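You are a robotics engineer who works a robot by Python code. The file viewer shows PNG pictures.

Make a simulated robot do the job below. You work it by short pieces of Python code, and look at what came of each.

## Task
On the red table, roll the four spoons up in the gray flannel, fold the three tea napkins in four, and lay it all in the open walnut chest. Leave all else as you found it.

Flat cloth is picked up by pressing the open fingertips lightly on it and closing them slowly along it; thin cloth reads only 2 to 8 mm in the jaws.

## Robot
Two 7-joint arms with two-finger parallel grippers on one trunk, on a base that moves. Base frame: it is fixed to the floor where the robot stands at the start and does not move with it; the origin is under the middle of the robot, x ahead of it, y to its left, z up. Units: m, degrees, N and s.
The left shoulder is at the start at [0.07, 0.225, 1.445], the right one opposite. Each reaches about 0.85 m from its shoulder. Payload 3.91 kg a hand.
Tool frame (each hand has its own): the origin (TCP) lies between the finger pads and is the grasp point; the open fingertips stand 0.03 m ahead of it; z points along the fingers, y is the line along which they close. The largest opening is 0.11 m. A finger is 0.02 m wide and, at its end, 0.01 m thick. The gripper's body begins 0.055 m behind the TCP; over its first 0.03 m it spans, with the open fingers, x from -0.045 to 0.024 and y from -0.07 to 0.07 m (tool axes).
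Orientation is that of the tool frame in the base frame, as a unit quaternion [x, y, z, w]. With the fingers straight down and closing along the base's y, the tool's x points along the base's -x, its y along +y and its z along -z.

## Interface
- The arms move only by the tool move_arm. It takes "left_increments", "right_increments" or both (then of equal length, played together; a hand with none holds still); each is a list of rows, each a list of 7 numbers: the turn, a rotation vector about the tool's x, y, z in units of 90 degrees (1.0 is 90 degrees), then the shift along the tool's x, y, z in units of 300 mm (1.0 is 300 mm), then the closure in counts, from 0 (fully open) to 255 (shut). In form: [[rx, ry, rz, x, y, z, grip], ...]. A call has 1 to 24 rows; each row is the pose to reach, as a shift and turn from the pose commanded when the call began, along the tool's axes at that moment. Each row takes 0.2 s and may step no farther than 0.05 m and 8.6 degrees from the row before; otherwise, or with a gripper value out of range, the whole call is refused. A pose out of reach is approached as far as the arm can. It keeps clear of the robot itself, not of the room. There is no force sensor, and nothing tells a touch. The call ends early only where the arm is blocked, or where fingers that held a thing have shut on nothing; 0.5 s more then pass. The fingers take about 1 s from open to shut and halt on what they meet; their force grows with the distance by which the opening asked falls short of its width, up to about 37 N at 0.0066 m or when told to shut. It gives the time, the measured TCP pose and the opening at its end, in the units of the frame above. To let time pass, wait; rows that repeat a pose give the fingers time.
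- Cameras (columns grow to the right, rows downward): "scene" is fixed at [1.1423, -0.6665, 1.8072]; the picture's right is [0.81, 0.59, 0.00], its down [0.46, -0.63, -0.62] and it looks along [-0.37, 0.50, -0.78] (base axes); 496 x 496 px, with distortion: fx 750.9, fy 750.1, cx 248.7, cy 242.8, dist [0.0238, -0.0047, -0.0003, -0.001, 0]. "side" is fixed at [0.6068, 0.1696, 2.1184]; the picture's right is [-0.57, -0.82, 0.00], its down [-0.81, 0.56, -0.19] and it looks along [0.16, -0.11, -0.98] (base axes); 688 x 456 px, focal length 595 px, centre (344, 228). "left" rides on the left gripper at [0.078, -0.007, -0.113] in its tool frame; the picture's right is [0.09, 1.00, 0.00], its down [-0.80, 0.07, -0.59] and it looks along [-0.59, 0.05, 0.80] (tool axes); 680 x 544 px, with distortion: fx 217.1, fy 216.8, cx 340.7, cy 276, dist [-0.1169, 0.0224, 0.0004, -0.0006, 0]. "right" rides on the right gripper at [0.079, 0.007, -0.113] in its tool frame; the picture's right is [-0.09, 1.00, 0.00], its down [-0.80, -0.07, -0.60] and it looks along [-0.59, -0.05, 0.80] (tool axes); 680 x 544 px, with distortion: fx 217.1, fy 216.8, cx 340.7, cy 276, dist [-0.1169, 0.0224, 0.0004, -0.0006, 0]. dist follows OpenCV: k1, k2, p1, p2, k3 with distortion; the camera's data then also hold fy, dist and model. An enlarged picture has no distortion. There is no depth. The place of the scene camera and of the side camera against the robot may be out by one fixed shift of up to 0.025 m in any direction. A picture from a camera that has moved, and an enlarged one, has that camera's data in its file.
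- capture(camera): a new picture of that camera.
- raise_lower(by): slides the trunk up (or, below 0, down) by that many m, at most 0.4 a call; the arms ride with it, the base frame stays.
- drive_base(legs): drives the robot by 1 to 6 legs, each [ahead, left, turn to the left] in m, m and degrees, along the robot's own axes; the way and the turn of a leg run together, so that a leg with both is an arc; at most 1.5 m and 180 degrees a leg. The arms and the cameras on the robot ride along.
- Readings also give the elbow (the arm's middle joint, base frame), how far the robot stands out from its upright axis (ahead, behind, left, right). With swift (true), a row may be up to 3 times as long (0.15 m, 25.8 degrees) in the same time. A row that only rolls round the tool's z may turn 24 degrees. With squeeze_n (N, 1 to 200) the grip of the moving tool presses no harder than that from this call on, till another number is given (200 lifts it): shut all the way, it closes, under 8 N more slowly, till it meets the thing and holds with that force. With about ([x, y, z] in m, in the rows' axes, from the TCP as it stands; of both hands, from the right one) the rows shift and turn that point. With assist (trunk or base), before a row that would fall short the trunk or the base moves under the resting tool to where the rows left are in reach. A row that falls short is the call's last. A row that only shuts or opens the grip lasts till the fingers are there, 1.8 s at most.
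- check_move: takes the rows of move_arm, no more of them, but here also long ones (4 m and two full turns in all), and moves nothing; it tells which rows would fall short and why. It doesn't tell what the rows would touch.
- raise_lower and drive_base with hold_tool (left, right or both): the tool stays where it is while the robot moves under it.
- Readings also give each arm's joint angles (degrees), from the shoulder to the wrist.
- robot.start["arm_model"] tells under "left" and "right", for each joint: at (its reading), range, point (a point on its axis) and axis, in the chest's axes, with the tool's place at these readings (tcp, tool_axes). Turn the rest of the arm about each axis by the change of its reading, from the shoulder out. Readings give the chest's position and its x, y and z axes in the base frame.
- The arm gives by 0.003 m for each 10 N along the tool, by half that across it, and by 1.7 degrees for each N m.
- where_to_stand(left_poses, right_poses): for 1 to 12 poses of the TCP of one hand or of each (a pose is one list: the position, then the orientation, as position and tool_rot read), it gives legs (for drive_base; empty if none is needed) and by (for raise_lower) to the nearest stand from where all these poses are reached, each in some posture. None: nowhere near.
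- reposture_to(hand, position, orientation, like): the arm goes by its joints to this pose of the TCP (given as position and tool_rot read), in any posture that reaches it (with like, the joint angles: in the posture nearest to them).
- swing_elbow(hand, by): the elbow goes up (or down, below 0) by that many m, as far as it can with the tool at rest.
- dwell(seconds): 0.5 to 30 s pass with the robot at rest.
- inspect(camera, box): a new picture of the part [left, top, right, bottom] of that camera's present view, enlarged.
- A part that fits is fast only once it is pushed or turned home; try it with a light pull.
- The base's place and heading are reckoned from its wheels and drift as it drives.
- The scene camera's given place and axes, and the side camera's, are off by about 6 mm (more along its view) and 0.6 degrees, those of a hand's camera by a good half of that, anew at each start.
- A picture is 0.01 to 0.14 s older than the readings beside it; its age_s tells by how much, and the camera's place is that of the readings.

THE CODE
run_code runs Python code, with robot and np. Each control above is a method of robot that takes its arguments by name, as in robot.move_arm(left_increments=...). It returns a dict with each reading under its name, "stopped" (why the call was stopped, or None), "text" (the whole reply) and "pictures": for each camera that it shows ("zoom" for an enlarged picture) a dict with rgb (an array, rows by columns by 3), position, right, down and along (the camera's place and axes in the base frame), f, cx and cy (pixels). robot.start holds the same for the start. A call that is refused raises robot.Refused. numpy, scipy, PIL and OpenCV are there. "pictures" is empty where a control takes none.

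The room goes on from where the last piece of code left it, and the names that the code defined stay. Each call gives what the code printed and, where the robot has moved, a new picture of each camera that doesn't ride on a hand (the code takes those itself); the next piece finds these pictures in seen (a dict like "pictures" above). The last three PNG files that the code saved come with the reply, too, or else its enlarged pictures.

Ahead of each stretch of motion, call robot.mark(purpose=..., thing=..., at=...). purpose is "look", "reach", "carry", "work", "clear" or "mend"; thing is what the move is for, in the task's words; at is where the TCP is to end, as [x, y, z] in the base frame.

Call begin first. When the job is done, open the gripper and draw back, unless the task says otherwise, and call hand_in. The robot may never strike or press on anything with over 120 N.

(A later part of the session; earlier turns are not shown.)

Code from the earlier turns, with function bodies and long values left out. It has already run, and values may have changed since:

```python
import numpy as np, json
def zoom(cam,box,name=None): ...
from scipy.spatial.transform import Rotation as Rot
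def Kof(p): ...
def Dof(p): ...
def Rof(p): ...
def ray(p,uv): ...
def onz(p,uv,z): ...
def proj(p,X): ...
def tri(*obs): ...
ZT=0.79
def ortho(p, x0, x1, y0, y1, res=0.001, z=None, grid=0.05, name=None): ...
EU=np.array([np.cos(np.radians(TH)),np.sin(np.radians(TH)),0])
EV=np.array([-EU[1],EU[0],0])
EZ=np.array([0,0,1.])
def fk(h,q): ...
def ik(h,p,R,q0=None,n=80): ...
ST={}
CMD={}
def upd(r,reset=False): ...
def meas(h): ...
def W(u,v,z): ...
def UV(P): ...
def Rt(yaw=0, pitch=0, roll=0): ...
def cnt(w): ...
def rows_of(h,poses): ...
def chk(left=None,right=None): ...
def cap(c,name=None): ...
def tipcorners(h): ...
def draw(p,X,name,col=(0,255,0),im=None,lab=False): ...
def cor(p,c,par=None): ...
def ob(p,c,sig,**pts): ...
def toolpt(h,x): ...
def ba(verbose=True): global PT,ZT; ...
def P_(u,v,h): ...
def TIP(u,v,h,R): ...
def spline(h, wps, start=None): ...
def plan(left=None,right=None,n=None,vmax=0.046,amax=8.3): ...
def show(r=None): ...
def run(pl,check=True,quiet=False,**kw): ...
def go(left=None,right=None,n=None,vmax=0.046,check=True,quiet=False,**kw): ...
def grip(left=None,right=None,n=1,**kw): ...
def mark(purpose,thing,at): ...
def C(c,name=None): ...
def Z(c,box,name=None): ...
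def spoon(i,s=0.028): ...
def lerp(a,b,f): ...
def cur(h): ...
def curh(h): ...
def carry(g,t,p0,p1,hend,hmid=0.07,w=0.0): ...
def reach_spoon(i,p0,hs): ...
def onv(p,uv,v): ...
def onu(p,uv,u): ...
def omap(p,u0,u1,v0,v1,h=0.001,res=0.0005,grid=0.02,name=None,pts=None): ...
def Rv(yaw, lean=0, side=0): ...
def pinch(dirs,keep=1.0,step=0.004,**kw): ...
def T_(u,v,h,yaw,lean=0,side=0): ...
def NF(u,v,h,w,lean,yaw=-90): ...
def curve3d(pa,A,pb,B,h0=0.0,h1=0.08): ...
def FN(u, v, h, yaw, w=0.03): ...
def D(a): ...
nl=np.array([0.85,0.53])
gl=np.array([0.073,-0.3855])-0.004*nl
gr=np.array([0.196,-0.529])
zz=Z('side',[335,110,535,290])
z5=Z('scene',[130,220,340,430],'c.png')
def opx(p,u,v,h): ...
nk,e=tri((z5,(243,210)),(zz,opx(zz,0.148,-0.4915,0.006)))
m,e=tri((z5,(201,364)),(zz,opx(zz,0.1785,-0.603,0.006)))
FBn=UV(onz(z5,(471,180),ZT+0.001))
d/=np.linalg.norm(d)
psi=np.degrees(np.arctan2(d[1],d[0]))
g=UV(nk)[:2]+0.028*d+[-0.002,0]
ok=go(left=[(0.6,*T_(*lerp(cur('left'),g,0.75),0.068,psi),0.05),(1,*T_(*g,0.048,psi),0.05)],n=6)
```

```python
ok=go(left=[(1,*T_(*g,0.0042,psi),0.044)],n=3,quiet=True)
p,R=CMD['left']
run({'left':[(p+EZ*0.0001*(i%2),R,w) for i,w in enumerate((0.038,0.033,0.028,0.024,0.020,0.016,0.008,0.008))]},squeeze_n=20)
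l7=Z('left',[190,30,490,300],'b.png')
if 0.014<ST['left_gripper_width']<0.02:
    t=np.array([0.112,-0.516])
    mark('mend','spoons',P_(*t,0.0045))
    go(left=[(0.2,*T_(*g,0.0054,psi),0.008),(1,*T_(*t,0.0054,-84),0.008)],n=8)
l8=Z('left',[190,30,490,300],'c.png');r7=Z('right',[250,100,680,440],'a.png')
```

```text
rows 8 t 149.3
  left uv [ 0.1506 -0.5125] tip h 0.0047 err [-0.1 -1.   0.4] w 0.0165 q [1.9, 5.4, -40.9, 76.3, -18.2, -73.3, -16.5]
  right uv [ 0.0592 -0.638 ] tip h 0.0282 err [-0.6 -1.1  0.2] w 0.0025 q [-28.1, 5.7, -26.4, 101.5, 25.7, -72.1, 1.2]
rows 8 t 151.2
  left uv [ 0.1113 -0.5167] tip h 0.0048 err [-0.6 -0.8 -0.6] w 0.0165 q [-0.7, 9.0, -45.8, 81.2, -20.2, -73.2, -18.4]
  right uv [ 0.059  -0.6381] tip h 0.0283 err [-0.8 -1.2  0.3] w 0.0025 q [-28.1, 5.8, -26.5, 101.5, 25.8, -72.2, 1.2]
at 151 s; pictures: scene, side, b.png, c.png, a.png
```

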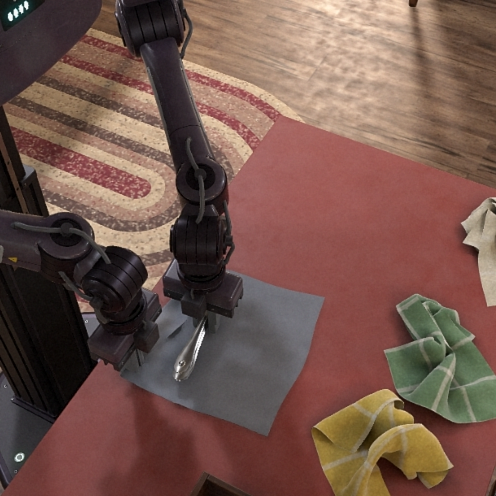

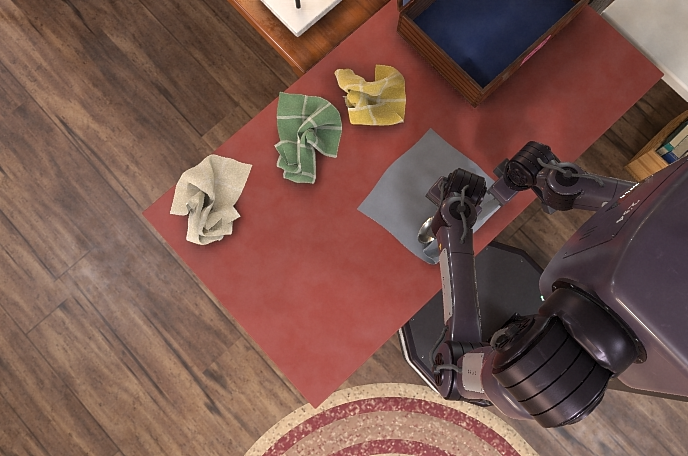

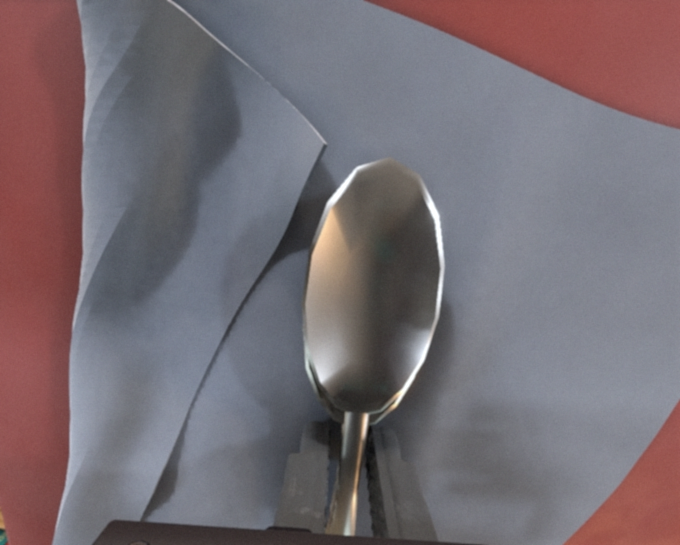

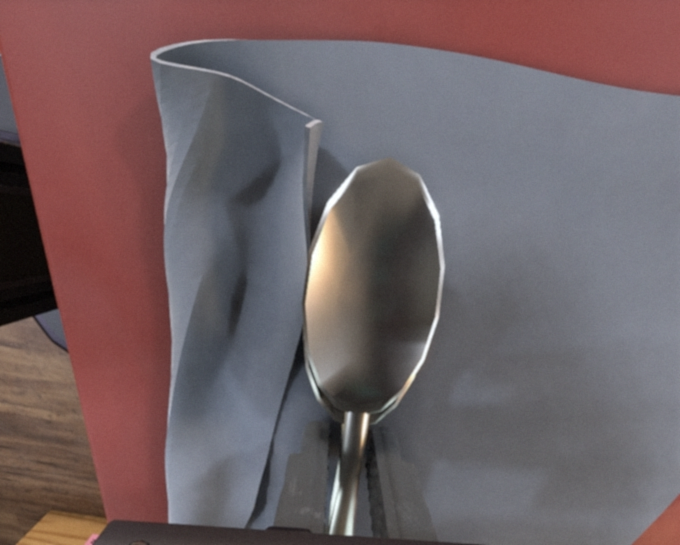

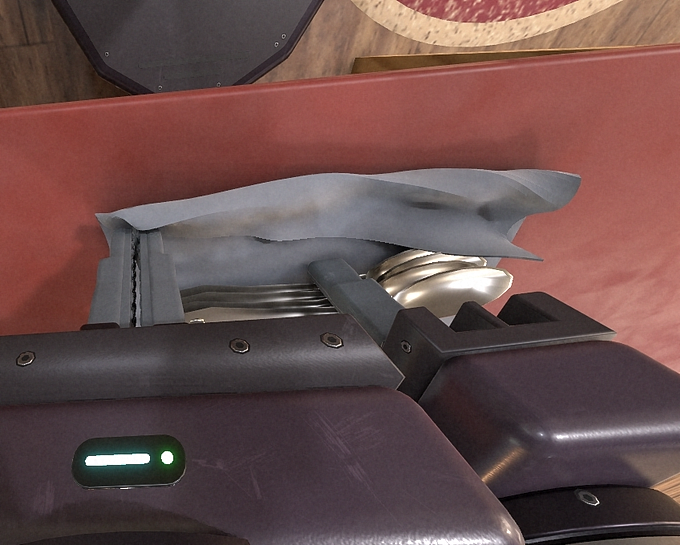

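```python
X,e=tri((l8,(311,124)),(r7,(543,260)));cL=UV(X);print('corner',cL,X[2]-ZT,e)
print(curve3d(l8,[(308,160),(305,220)],r7,[(543,260),(480,256),(420,250),(340,238),(270,240)]))
print('fold',UV(onz(l8,(152,55),ZT+0.012)))
go(left=[(1,*T_(*t,0.0042,-84),0.008)],n=1,quiet=True)
mark('clear','spoons',P_(0.11,-0.51,0.055))
grip(left=0.03,quiet=True,squeeze_n=200)
mark('reach','flannel',P_(cL[0]-0.003,cL[1]-0.006,0.012))
go(left=[(0.45,*T_(t[0],t[1]+0.002,0.052,-84),0.03),(1,*T_(cL[0]-0.002,cL[1]-0.004,0.048,-84),0.034)],n=7)
l8=Z('left',[250,140,450,300],'c.png');r7=Z('right',[420,170,680,378],'a.png');z5=Z('scene',[130,220,340,430],'b.png')
```

```text
corner [ 0.0834 -0.4231  0.8365] 0.03655634684358633 [0.0011, 0.0011]
[[ 0.0841 -0.4292  0.031   0.5829]
 [ 0.0846 -0.4408  0.0265  0.6459]]
fold [ 0.0417 -0.4158  0.8119]
rows 7 t 154.5
  left uv [ 0.0808 -0.4284] tip h 0.0482 err [-0.4 -1.4  0.2] w 0.0335 q [-16.4, 17.2, -29.9, 101.6, -29.2, -77.3, -21.6]
  right uv [ 0.0595 -0.6378] tip h 0.0283 err [-0.4 -0.9  0.3] w 0.0025 q [-28.0, 5.7, -26.4, 101.4, 25.7, -72.2, 1.2]
at 154 s; pictures: scene, side, c.png, a.png, b.png
```

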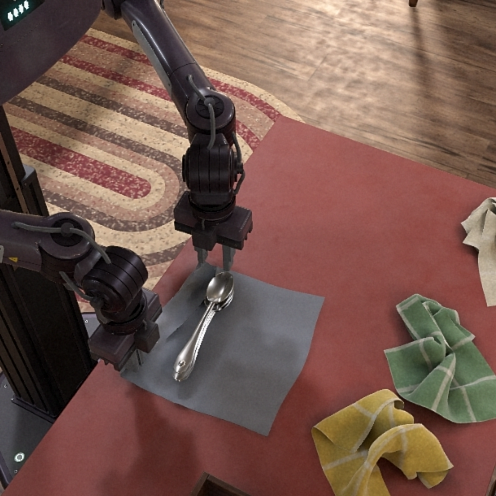

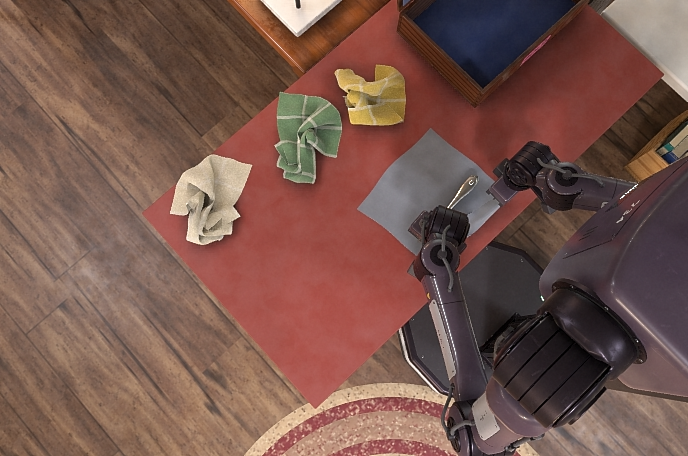

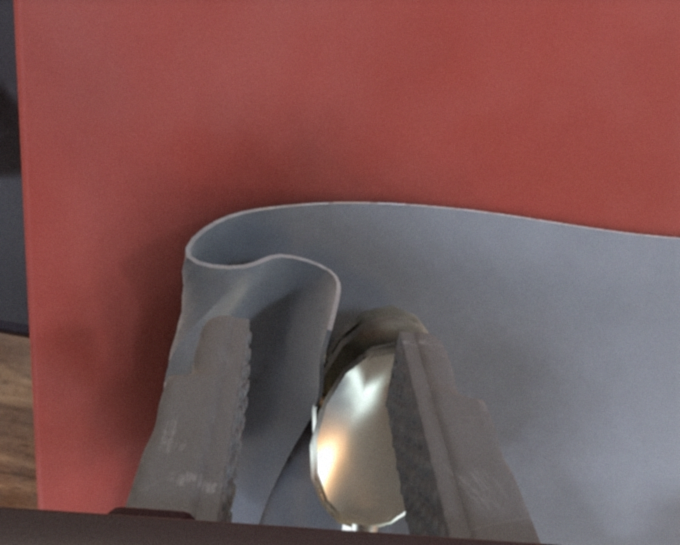

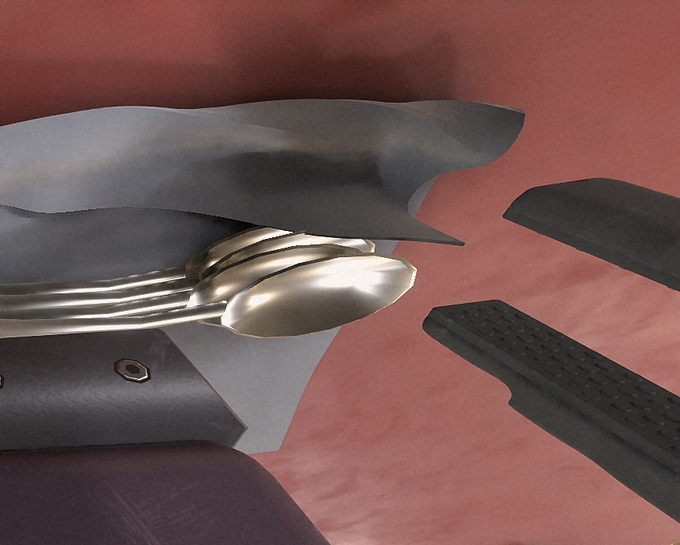

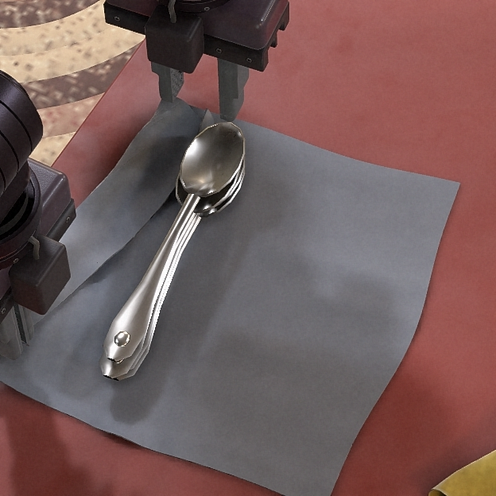

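```python
X,e=tri((l8,(331,328)),(r7,(466,244)),(z5,(207,110)));print('tip',UV(X),X[2]-ZT,e)
print(curve3d(l8,[(187,255),(215,266),(250,260),(285,253),(320,265),(338,283)],r7,[(525,115),(510,148),(470,168),(435,178),(410,205),(430,225),(466,244)]))
X,e=tri((l8,(390,346)),(r7,(416,272)));print('bowl tip',UV(X),X[2]-ZT,e)
X,e=tri((z5,(192,192)),(r7,(224,315)));print('neck',UV(X),X[2]-ZT,e)
print('med',UV(onz(z5,(122,339),ZT+0.029)),'far corners',UV(onz(z5,(460,182),ZT+0.001)))
```

```text
tip [ 0.0836 -0.4237  0.8364] 0.03645634684358634 [0.0003, 0.0016, 0.0014]
[[ 0.0452 -0.4171  0.0235  0.2904]
 [ 0.0527 -0.4176  0.026   0.6456]
 [ 0.0611 -0.4162  0.021   0.1095]
 [ 0.07   -0.4156  0.0125  0.3919]
 [ 0.08   -0.4172  0.012   0.374 ]
 [ 0.0848 -0.4174  0.022   0.2538]]
bowl tip [ 0.0987 -0.4262  0.8336] 0.033656346843586316 [0.0018, 0.0018]
neck [ 0.1092 -0.49    0.8368] 0.036856346843586296 [0.0003, 0.0003]
med [ 0.1217 -0.6034  0.8289] far corners [ 0.2571 -0.3755  0.8009]
at 154 s; pictures: none, as the robot has not moved
```

```python
g=np.array([0.079,-0.4175])
ok=go(left=[(0.4,*T_(*g,0.042,-84),0.026),(1,*T_(*g,0.020,-84),0.024)],n=4)
l7=Z('left',[250,140,450,300],'b.png')
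if abs(meas('left')[0][2]-CMD['left'][0][2])<0.002:
    run({'left':[(*T_(0.078,-0.419,0.0195,-84),0.018),(*T_(0.077,-0.421,0.019,-84),0.013),(*T_(0.076,-0.422,0.019,-84),0.0),(*T_(0.076,-0.422,0.019,-84),0.0)]})
l8=Z('left',[250,140,450,300],'c.png');r7=Z('right',[420,170,680,378],'a.png')
```

```text
rows 4 t 155.7
  left uv [ 0.0791 -0.4181] tip h 0.0199 err [ 0.2 -0.6 -0.1] w 0.0255 q [-15.1, 19.4, -32.7, 97.2, -23.8, -72.3, -24.2]
  right uv [ 0.0596 -0.6376] tip h 0.0285 err [-0.3 -0.7  0.5] w 0.0025 q [-28.0, 5.7, -26.5, 101.5, 25.8, -72.3, 1.2]
rows 4 t 157.1
  left uv [ 0.0753 -0.4227] tip h 0.0193 err [-0.6 -0.8  0.3] w 0.0018 q [-15.0, 19.4, -33.6, 97.1, -23.4, -72.4, -23.8]
  right uv [ 0.0591 -0.6377] tip h 0.0283 err [-0.8 -0.8  0.3] w 0.0025 q [-28.1, 5.7, -26.5, 101.5, 25.8, -72.2, 1.2]
at 157 s; pictures: scene, side, b.png, c.png, a.png
```

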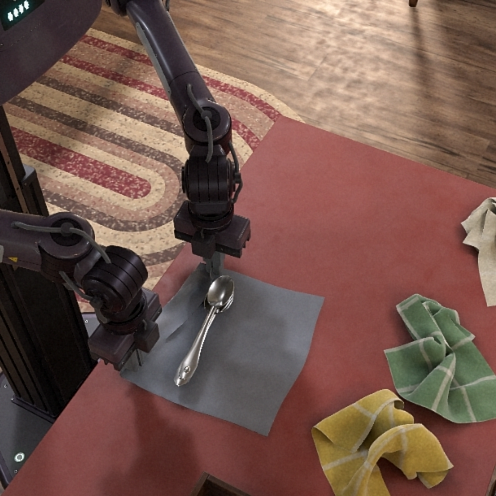

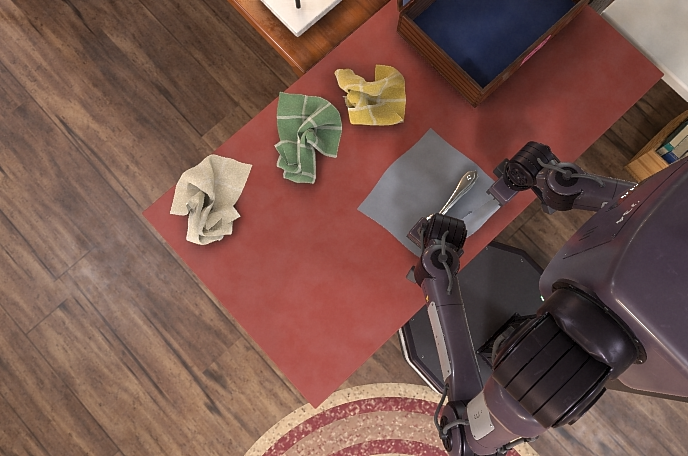

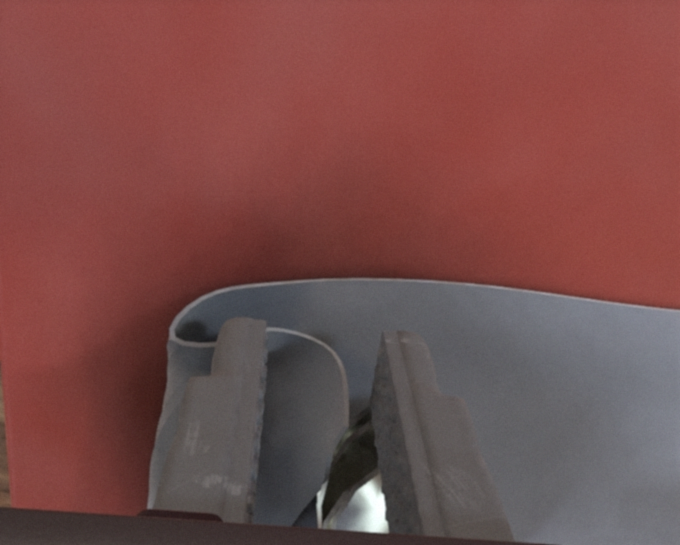

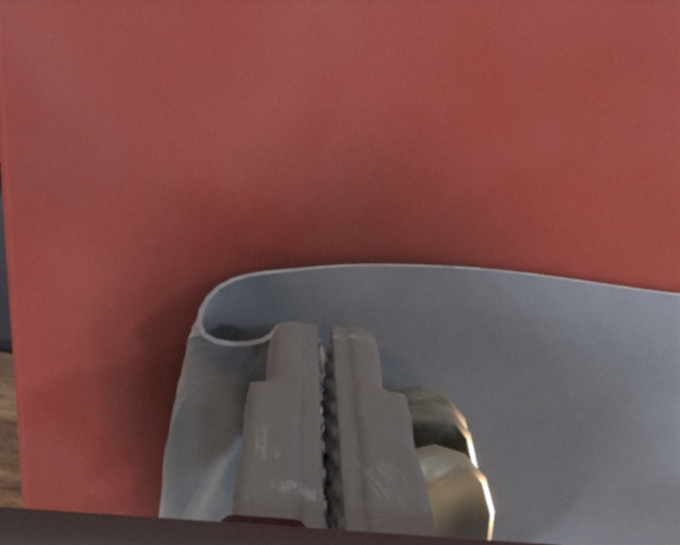

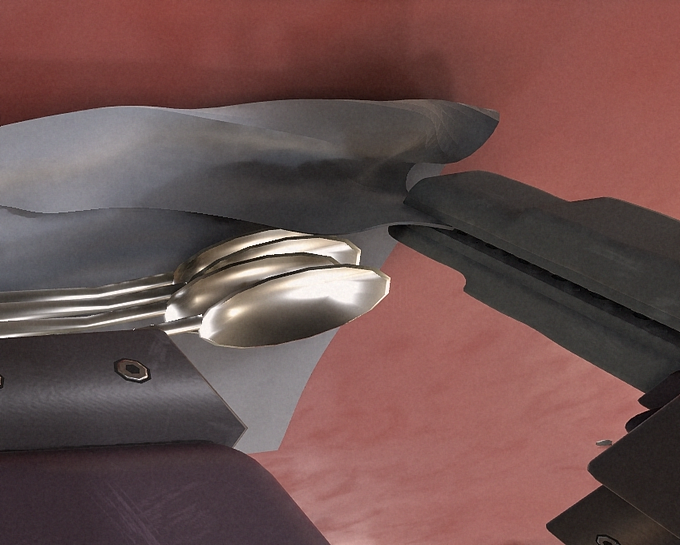

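```python
z5=Z('scene',[110,250,290,430],'b.png');zz=Z('side',[345,110,535,280]);omap(zz,0.0,0.32,-0.70,-0.34,h=0.02,res=0.0005,name='a.png');
omap(Z('scene',[110,240,340,450]),0.0,0.32,-0.70,-0.34,h=0.001,res=0.0005,name='c.png');
```

```text
at 157 s; pictures: b.png, a.png, c.png
```

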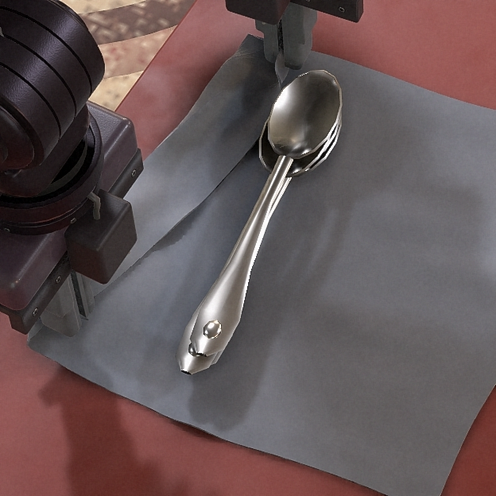

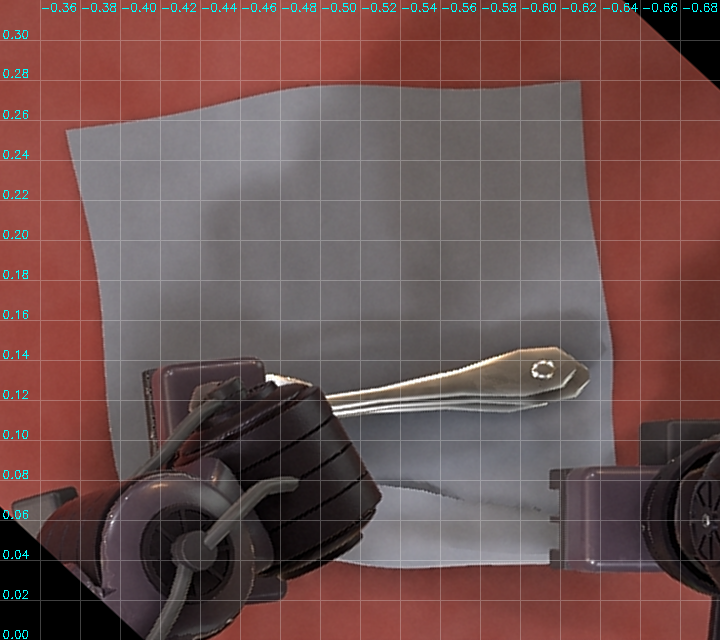

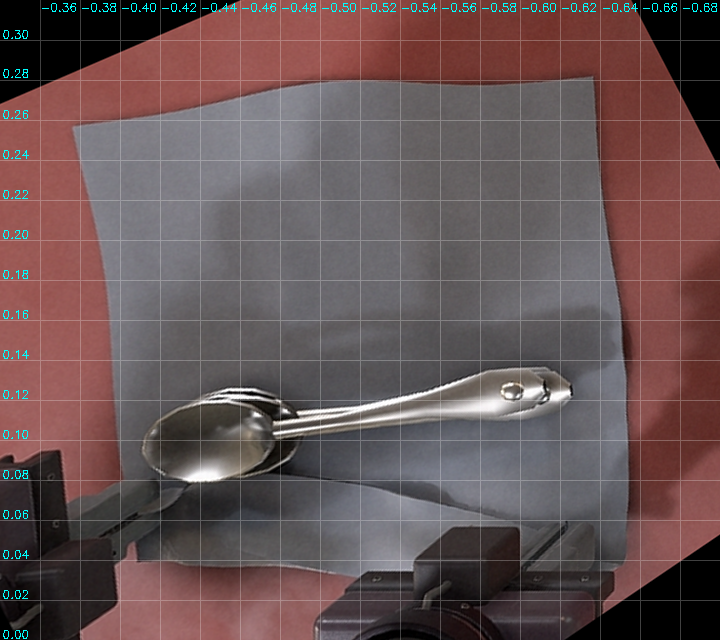

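```python
mark('work','flannel',T_(0.143,-0.402,0.016,-90,-12)[0])
ok=go(left=[(0.25,*T_(0.062,-0.410,0.058,-84,0),0),(0.52,*T_(0.095,-0.402,0.083,-86,-4),0),(0.8,*T_(0.134,-0.402,0.054,-88,-9),0),(1,*T_(0.143,-0.402,0.022,-90,-12),0)],
   right=[(0.25,*T_(0.072,-0.640,0.066,-4),0),(0.52,*T_(0.118,-0.642,0.090,-12),0),(0.8,*T_(0.163,-0.642,0.057,-20),0),(1,*T_(0.172,-0.642,0.022,-24),0)],n=16)
z5=Z('scene',[110,240,310,440],'b.png');zz=Z('side',[345,110,535,280],'a.png');l8=Z('left',[230,120,490,328],'c.png')
```

```text
rows 16 t 160.8
  left uv [ 0.1489 -0.4027] tip h 0.0224 err [-0.3 -0.7  0.4] w 0.0018 q [-5.0, 0.6, -10.4, 80.9, -37.5, -86.9, -42.1]
  right uv [ 0.1713 -0.6421] tip h 0.0223 err [-0.6 -0.2  0.3] w 0.0025 q [-10.4, -4.6, -18.1, 85.6, 30.9, -75.1, 10.7]
at 161 s; pictures: scene, side, b.png, a.png, c.png
```

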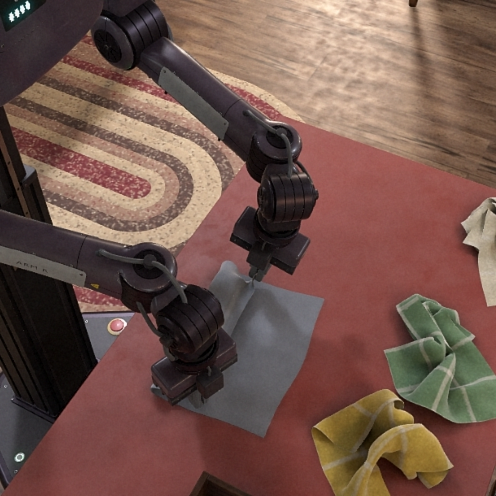

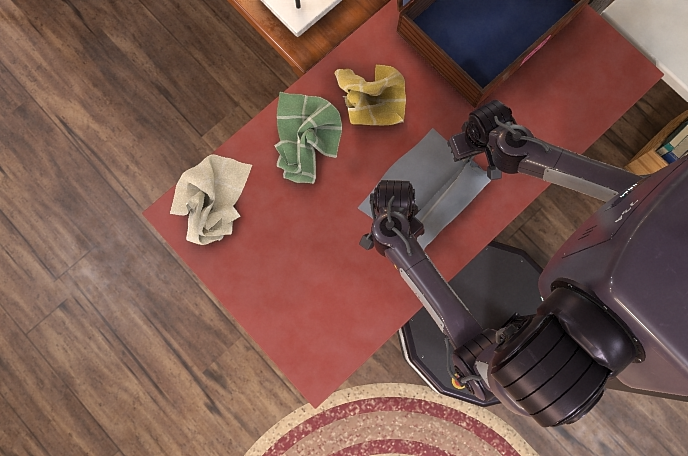

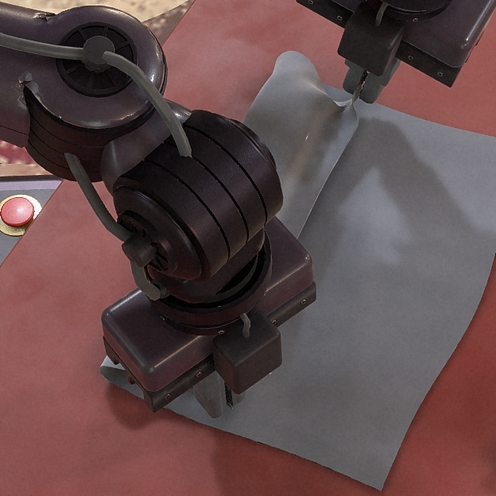

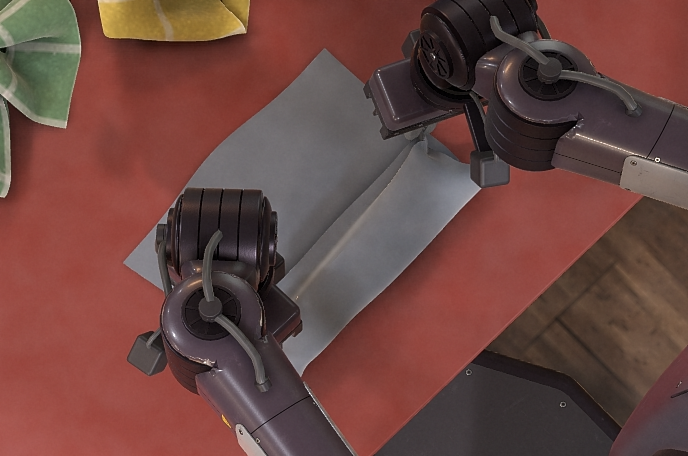

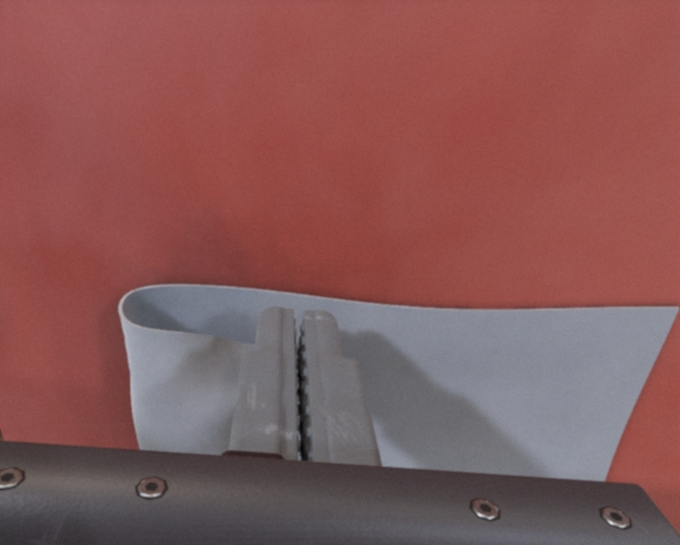

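```python
omap(Z('side',[385,140,520,252]),0.03,0.23,-0.68,-0.36,h=0.02,res=0.0004,name='a.png');r7=Z('right',[230,60,620,372],'b.png')
print('left end fold',UV(onz(l8,(120,305),ZT+0.015)))
```

```text
left end fold [ 0.0791 -0.4059  0.8149]
at 161 s; pictures: a.png, b.png
```

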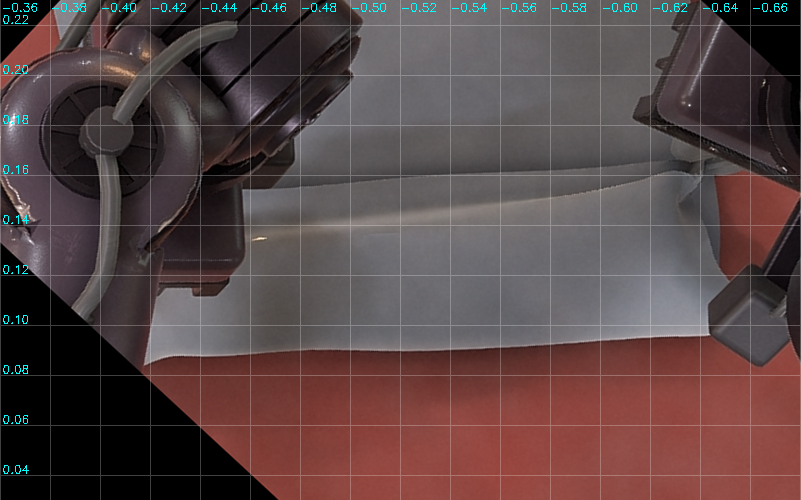

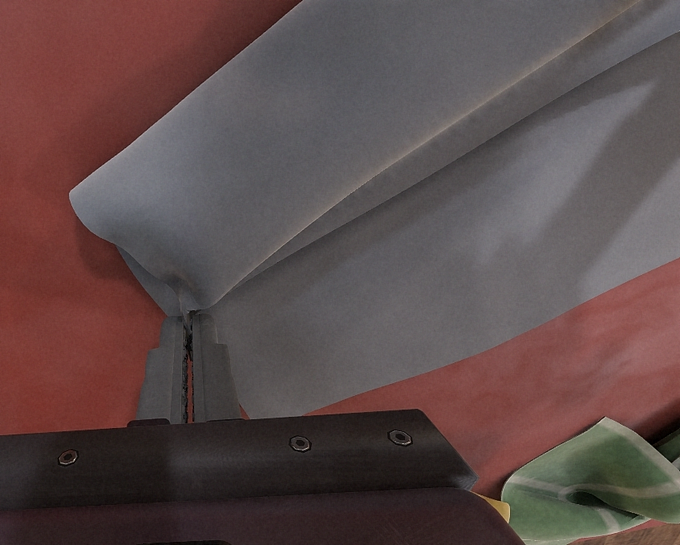

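```python
mark('work','flannel',T_(0.139,-0.402,0.008,-90,-12)[0])
ok=go(left=[(1,*T_(0.140,-0.402,0.008,-90,-12),0)],right=[(1,*T_(0.170,-0.642,0.008,-24),0)],n=3,quiet=True)
mark('clear','flannel',P_(0.16,-0.39,0.05))
grip(left=0.016,right=0.018,quiet=True)
def Rtilt(yaw,out,deg):
    # upright tool at yaw, tilted so that the finger on the side 'out' (angle, deg) is lower
    o=D(out);return Rot.from_rotvec(np.cross(EZ,o)*np.radians(deg)).as_matrix()@Rt(yaw)
cL=np.array([0.2571,-0.3755]);cR=np.array([0.282,-0.636]);aL,aR=233,139
def d2(a): return np.array([np.cos(np.radians(a)),np.sin(np.radians(a))])
gl=cL+0.018*d2(aL);gr=cR+0.018*d2(aR)
RL,RR=Rtilt(-37,aL-180,1.7),Rtilt(49,aR-180,1.7)
mark('reach','flannel',P_(*gl,0.0))
ok=go(left=[(0.25,*T_(0.147,-0.393,0.042,-88,-10),0.02),(0.65,*T_(0.21,-0.385,0.05,-58,-3),0.04),(1,TIP(*gl,0.018,RL),RL,0.048)],
      right=[(0.25,*T_(0.175,-0.646,0.042,-18),0.02),(0.65,*T_(0.235,-0.635,0.05,22),0.04),(1,TIP(*gr,0.018,RR),RR,0.048)],n=11)
l8=Z('left',[230,120,490,328],'c.png');r7=Z('right',[190,120,450,328],'b.png');zz=Z('side',[345,110,535,280],'a.png')
```

```text
rows 15 t 166.0
  left uv [ 0.2466 -0.3903] tip h 0.0185 err [-0.  -1.2  0.5] w 0.0478 q [3.3, 0.7, -13.0, 73.4, -10.9, -76.7, -13.3]
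  right uv [ 0.2687 -0.6256] tip h 0.0185 err [-0.3 -0.8  0.5] w 0.0475 q [8.8, -2.4, -15.5, 66.5, -6.0, -76.3, -27.6]
at 166 s; pictures: scene, side, c.png, b.png, a.png
```

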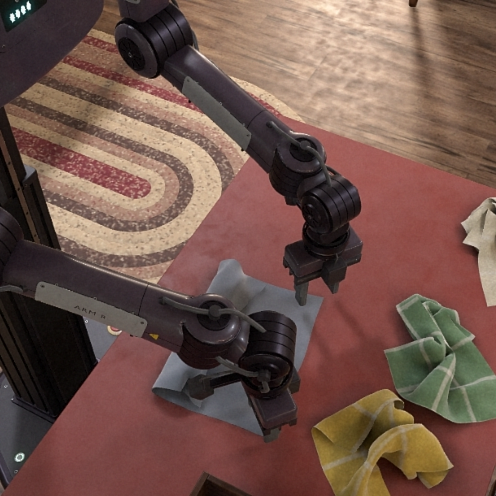

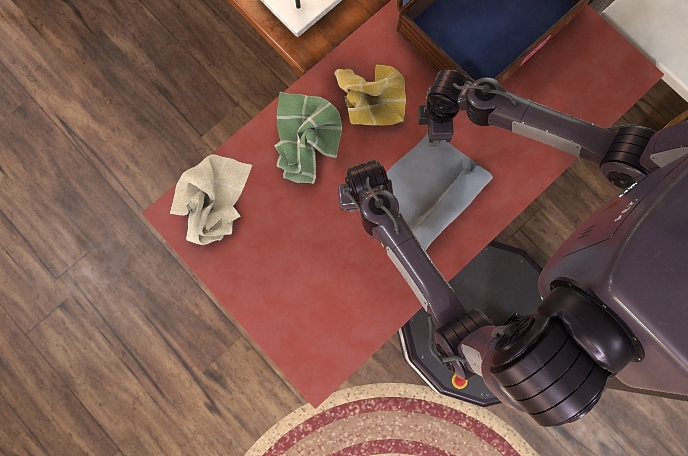

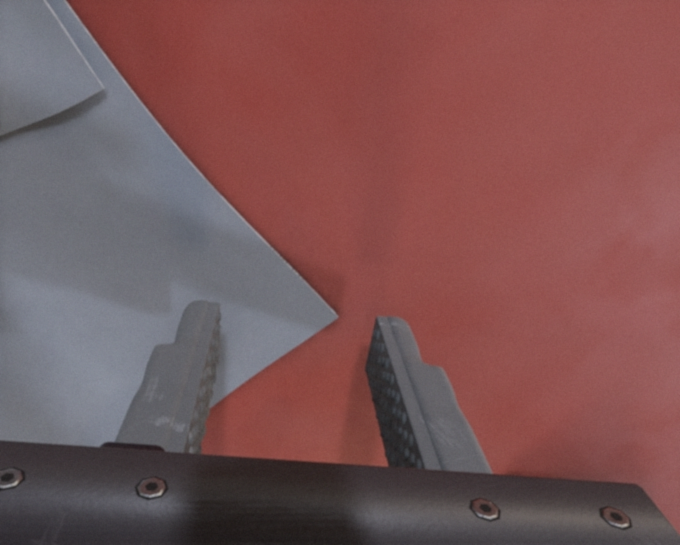

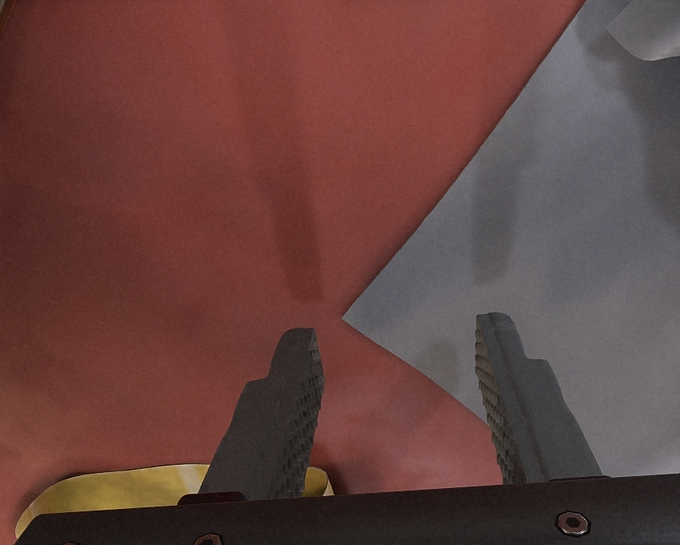

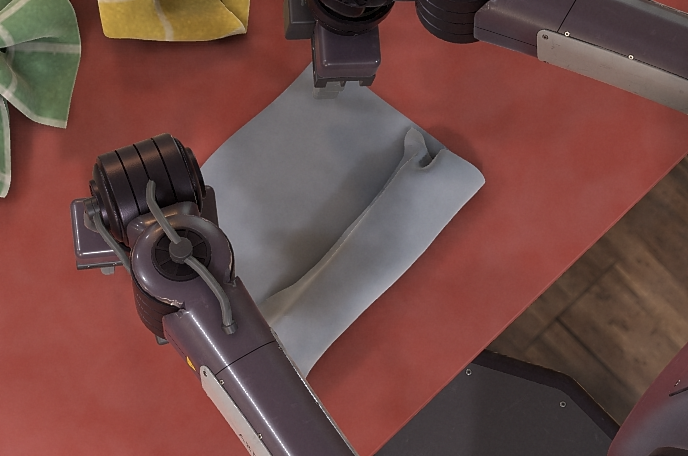

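```python
cL=UV(onz(l8,(339,317),ZT+0.001))[:2];cR=UV(onz(r7,(341,319),ZT+0.001))[:2];print(cL,cR,UV(onz(l8,(104,91),ZT+0.003)),UV(onz(r7,(607,31),ZT+0.005)))
gl=cL+0.020*d2(aL);gr=cR+0.020*d2(aR)
ok=go(left=[(1,TIP(*gl,-0.0008,RL),RL,0.048)],right=[(1,TIP(*gr,-0.0008,RR),RR,0.048)],n=3)
mark('work','flannel',P_(*(gl+0.02*d2(aL)),0))
if ok: pinch({'left':D(aL),'right':D(aR)},keep=0.85)
l8=Z('left',[250,140,450,300],'c.png');r7=Z('right',[230,140,430,300],'b.png');z5=Z('scene',[150,240,350,440],'a.png')
```

```text
[ 0.2564 -0.3773] [ 0.2802 -0.6392] [ 0.1628 -0.3998  0.8029] [ 0.1737 -0.6432  0.8049]
rows 3 t 167.0
  left uv [ 0.2443 -0.3935] tip h 0.0009 err [-0.4 -1.   1.7] w 0.0478 q [4.4, 0.7, -14.2, 69.2, -10.1, -73.4, -13.2]
  right uv [ 0.2653 -0.6278] tip h 0.0005 err [-0.3 -1.2  1.3] w 0.0478 q [9.5, -2.3, -15.8, 62.5, -5.7, -72.9, -27.5]
rows 12 t 169.7
  left uv [ 0.2343 -0.4082] tip h 0.0014 err [ 0.8 -0.6  2.2] w 0.003 q [3.1, 0.2, -15.9, 70.6, -9.3, -73.8, -12.1]
  right uv [ 0.2512 -0.6153] tip h 0.0010 err [-0.4 -0.9  1.8] w 0.002 q [7.3, -2.5, -17.4, 65.1, -5.0, -73.5, -26.5]
at 170 s; pictures: scene, side, c.png, b.png, a.png
```

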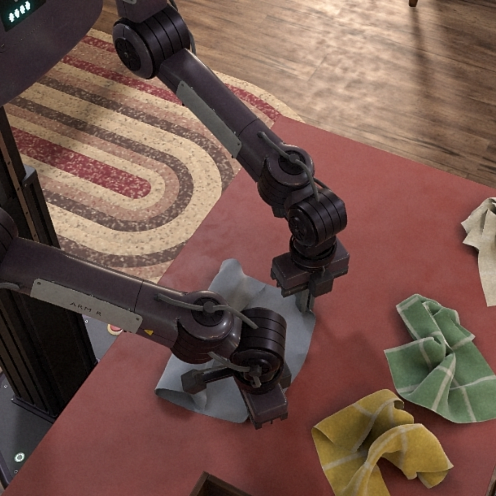

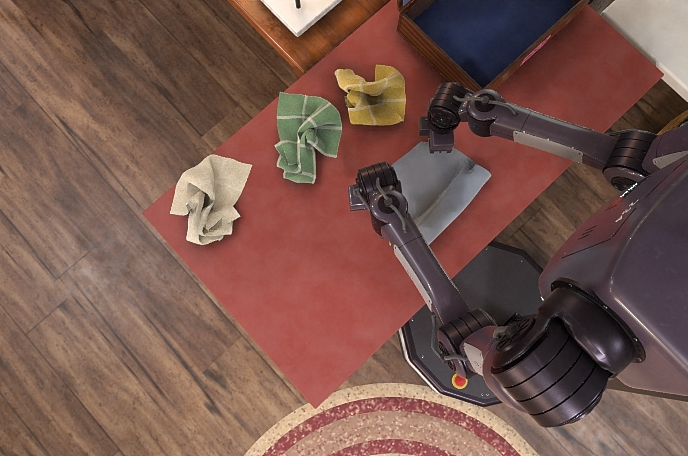

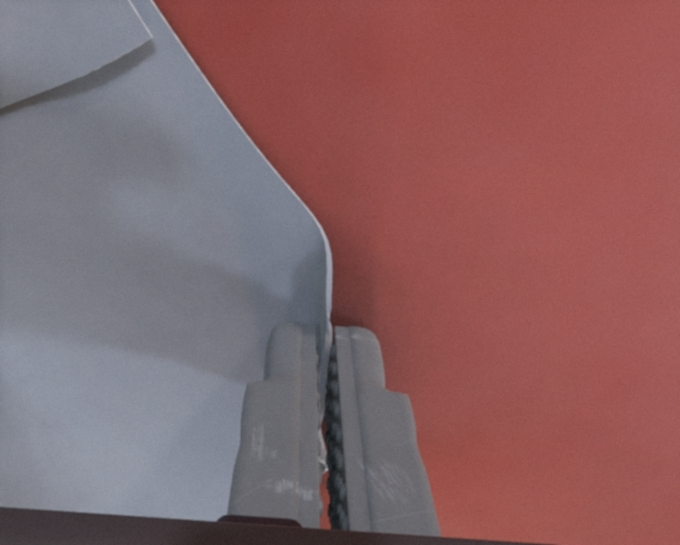

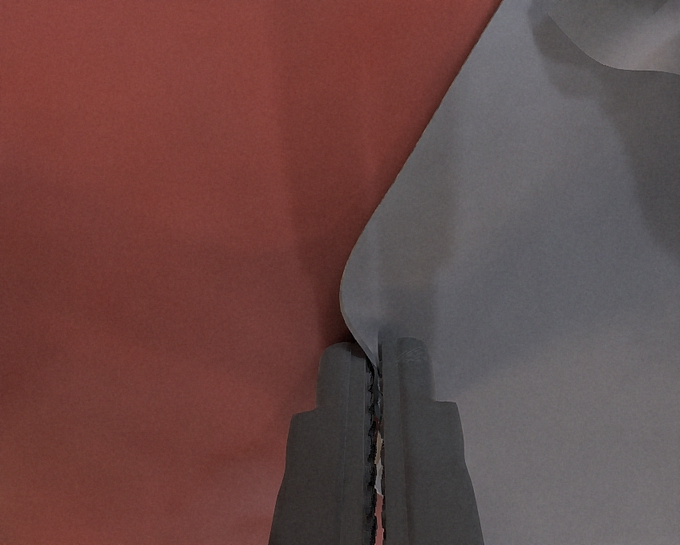

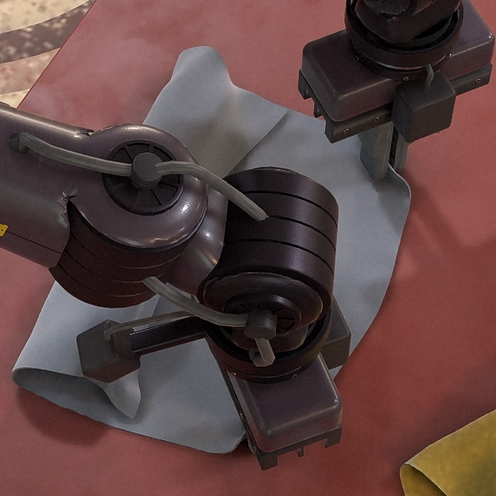

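```python
def planB(lean):
    return plan(left=[(0.25,*T_(0.212,-0.411,0.048,-52,0.1*lean),0),(0.53,*T_(0.152,-0.418,0.084,-70,0.4*lean),0),(0.82,*T_(0.101,-0.425,0.064,-84,0.8*lean),0),(1,*T_(0.083,-0.427,0.038,-88,lean),0)],
     right=[(0.25,*T_(0.229,-0.618,0.05,64,0.1*lean),0),(0.53,*T_(0.167,-0.625,0.088,82,0.4*lean),0),(0.82,*T_(0.115,-0.632,0.064,97,0.8*lean),0),(1,*T_(0.097,-0.634,0.034,101,lean),0)],n=16)
for lean in(35,25,15):
    pl=planB(lean);t=chk(**pl);print(lean,len(pl['left']),t[:300])
    if 'every row' in t: break
mark('work','flannel',pl['left'][-1][0])
run(pl)
z5=Z('scene',[110,240,310,440],'b.png');zz=Z('side',[385,140,535,260],'a.png');r7=Z('right',[190,120,450,328],'c.png')
```

```text
35 16 every row is in reach
rows 16 t 173.4
  left uv [ 0.0658 -0.4284] tip h 0.0376 err [ 0.2 -1.4 -0.3] w 0.003 q [14.4, 34.3, -104.9, 96.9, 55.8, -55.1, -34.5]
  right uv [ 0.0793 -0.6351] tip h 0.0340 err [-0.4 -1.2  0.1] w 0.002 q [6.3, 37.7, -91.9, 97.7, 49.8, -49.4, -51.3]
at 174 s; pictures: scene, side, b.png, a.png, c.png
```

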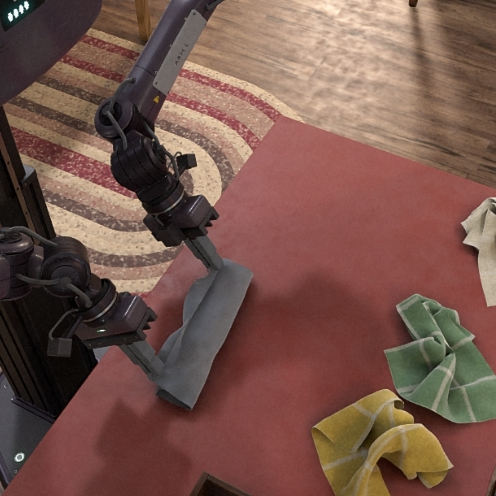

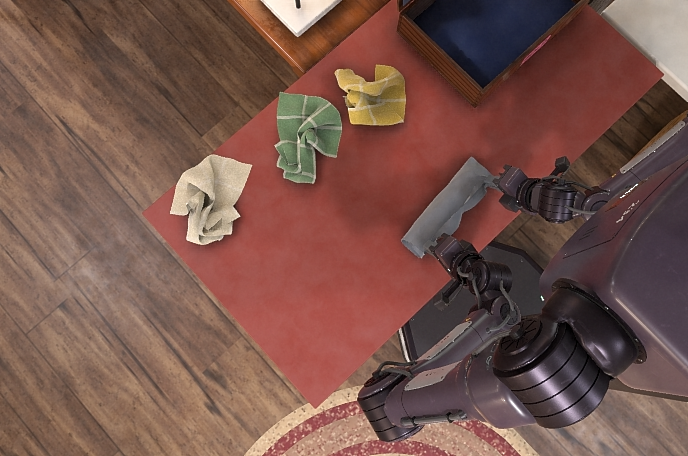

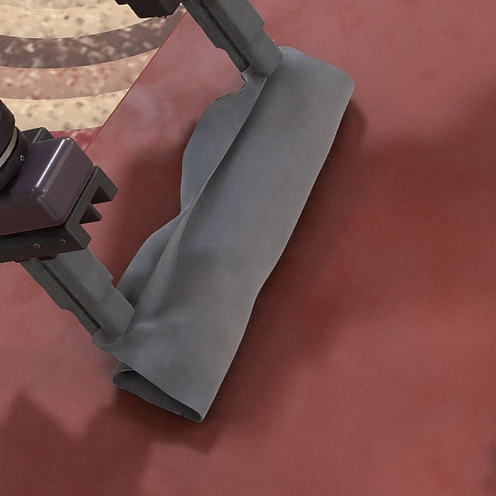

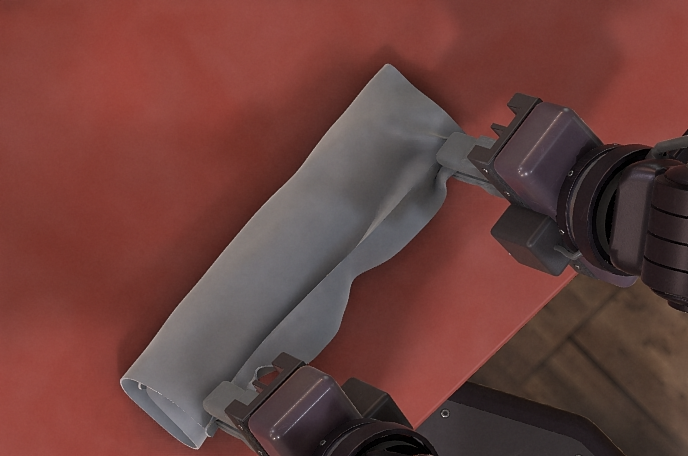

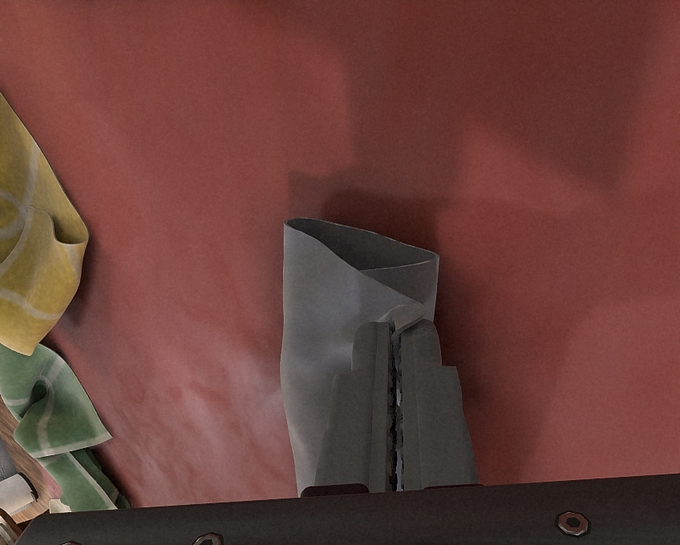

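```python
omap(zz,0.02,0.22,-0.69,-0.37,h=0.025,res=0.0004,name='a.png');
mark('work','flannel',T_(0.074,-0.429,0.012,-88,35)[0])
ok=go(left=[(0.5,*T_(0.076,-0.428,0.026,-88,35),0),(1,*T_(0.075,-0.429,0.013,-88,35),0)],right=[(0.5,*T_(0.088,-0.635,0.024,101,35),0),(1,*T_(0.086,-0.636,0.010,101,35),0)],n=5)
z5=Z('scene',[110,240,310,440],'b.png');zz=Z('side',[385,140,535,270]);omap(zz,0.02,0.22,-0.69,-0.37,h=0.025,res=0.0004,name='c.png');
```

```text
rows 5 t 175.2
  left uv [ 0.0576 -0.4308] tip h 0.0133 err [ 0.1 -1.8  0.3] w 0.003 q [13.4, 32.0, -105.5, 91.3, 53.8, -52.9, -30.3]
  right uv [ 0.068  -0.6374] tip h 0.0104 err [-0.6 -1.5  0.5] w 0.002 q [4.8, 35.9, -92.1, 92.7, 48.8, -46.4, -48.7]
at 175 s; pictures: scene, side, a.png, b.png, c.png
```

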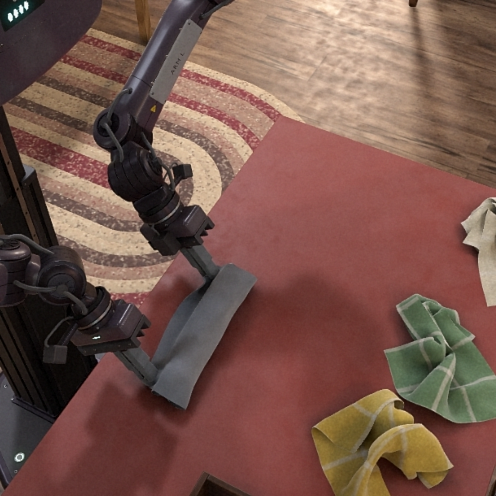

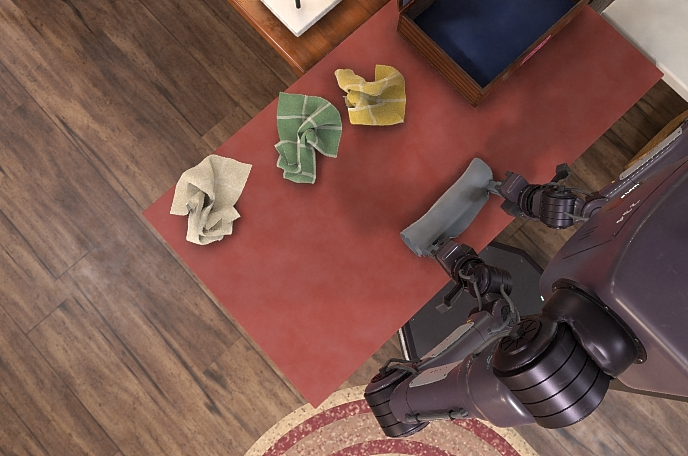

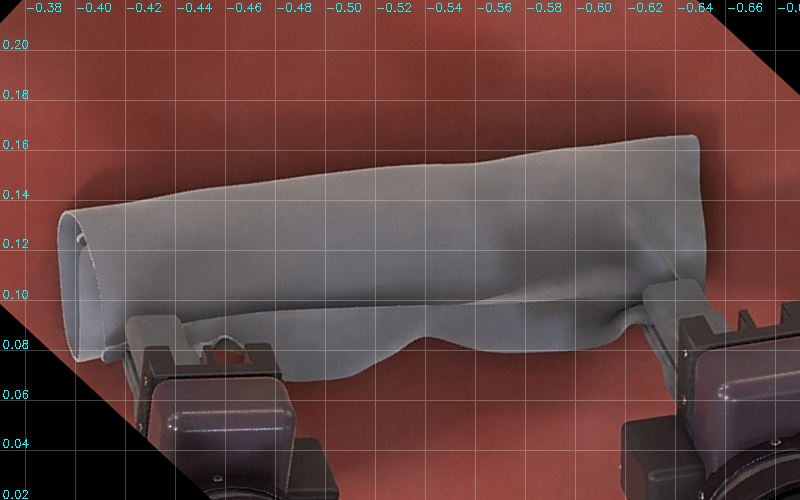

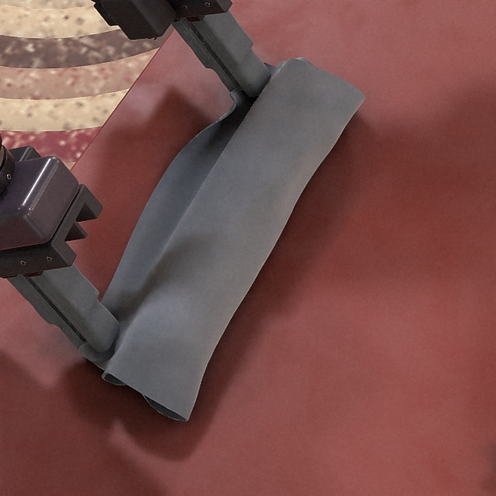

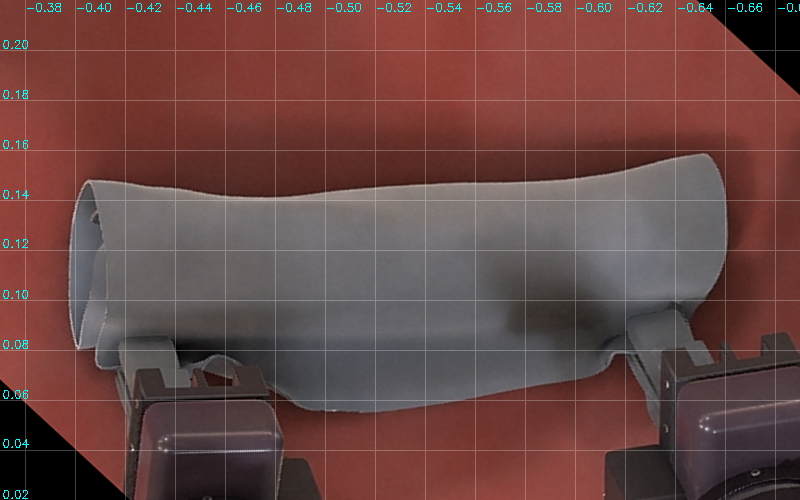

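```python
mark('clear','flannel',P_(0.07,-0.38,0.08))
ok=go(left=[(1,*T_(0.074,-0.429,0.016,-88,35),0.016)],right=[(1,*T_(0.085,-0.636,0.014,101,35),0.016)],n=2,quiet=True)
ok=go(left=[(0.4,*T_(0.056,-0.425,0.046,-88,33),0.02),(1,*T_(0.13,-0.33,0.11,-62,8),0.04)],right=[(0.4,*T_(0.067,-0.64,0.044,101,33),0.02),(1,*T_(0.13,-0.73,0.11,75,8),0.04)],n=9)
z5=Z('scene',[110,240,310,440],'b.png');zz=Z('side',[385,140,535,270]);omap(zz,0.02,0.22,-0.69,-0.37,h=0.02,res=0.0004,name='c.png');r7=Z('right',[200,120,480,344],'a.png')
```

```text
rows 10 t 179.1
  left uv [ 0.1245 -0.3307] tip h 0.1103 err [-1.2 -0.9  0.2] w 0.041 q [-14.8, 29.3, -15.3, 112.2, -65.1, -68.7, 28.6]
  right uv [ 0.1243 -0.7309] tip h 0.1102 err [-1.4 -1.1  0.2] w 0.041 q [-17.0, 28.5, -10.7, 112.3, -65.8, -67.7, 12.1]
at 179 s; pictures: scene, side, b.png, c.png, a.png
```

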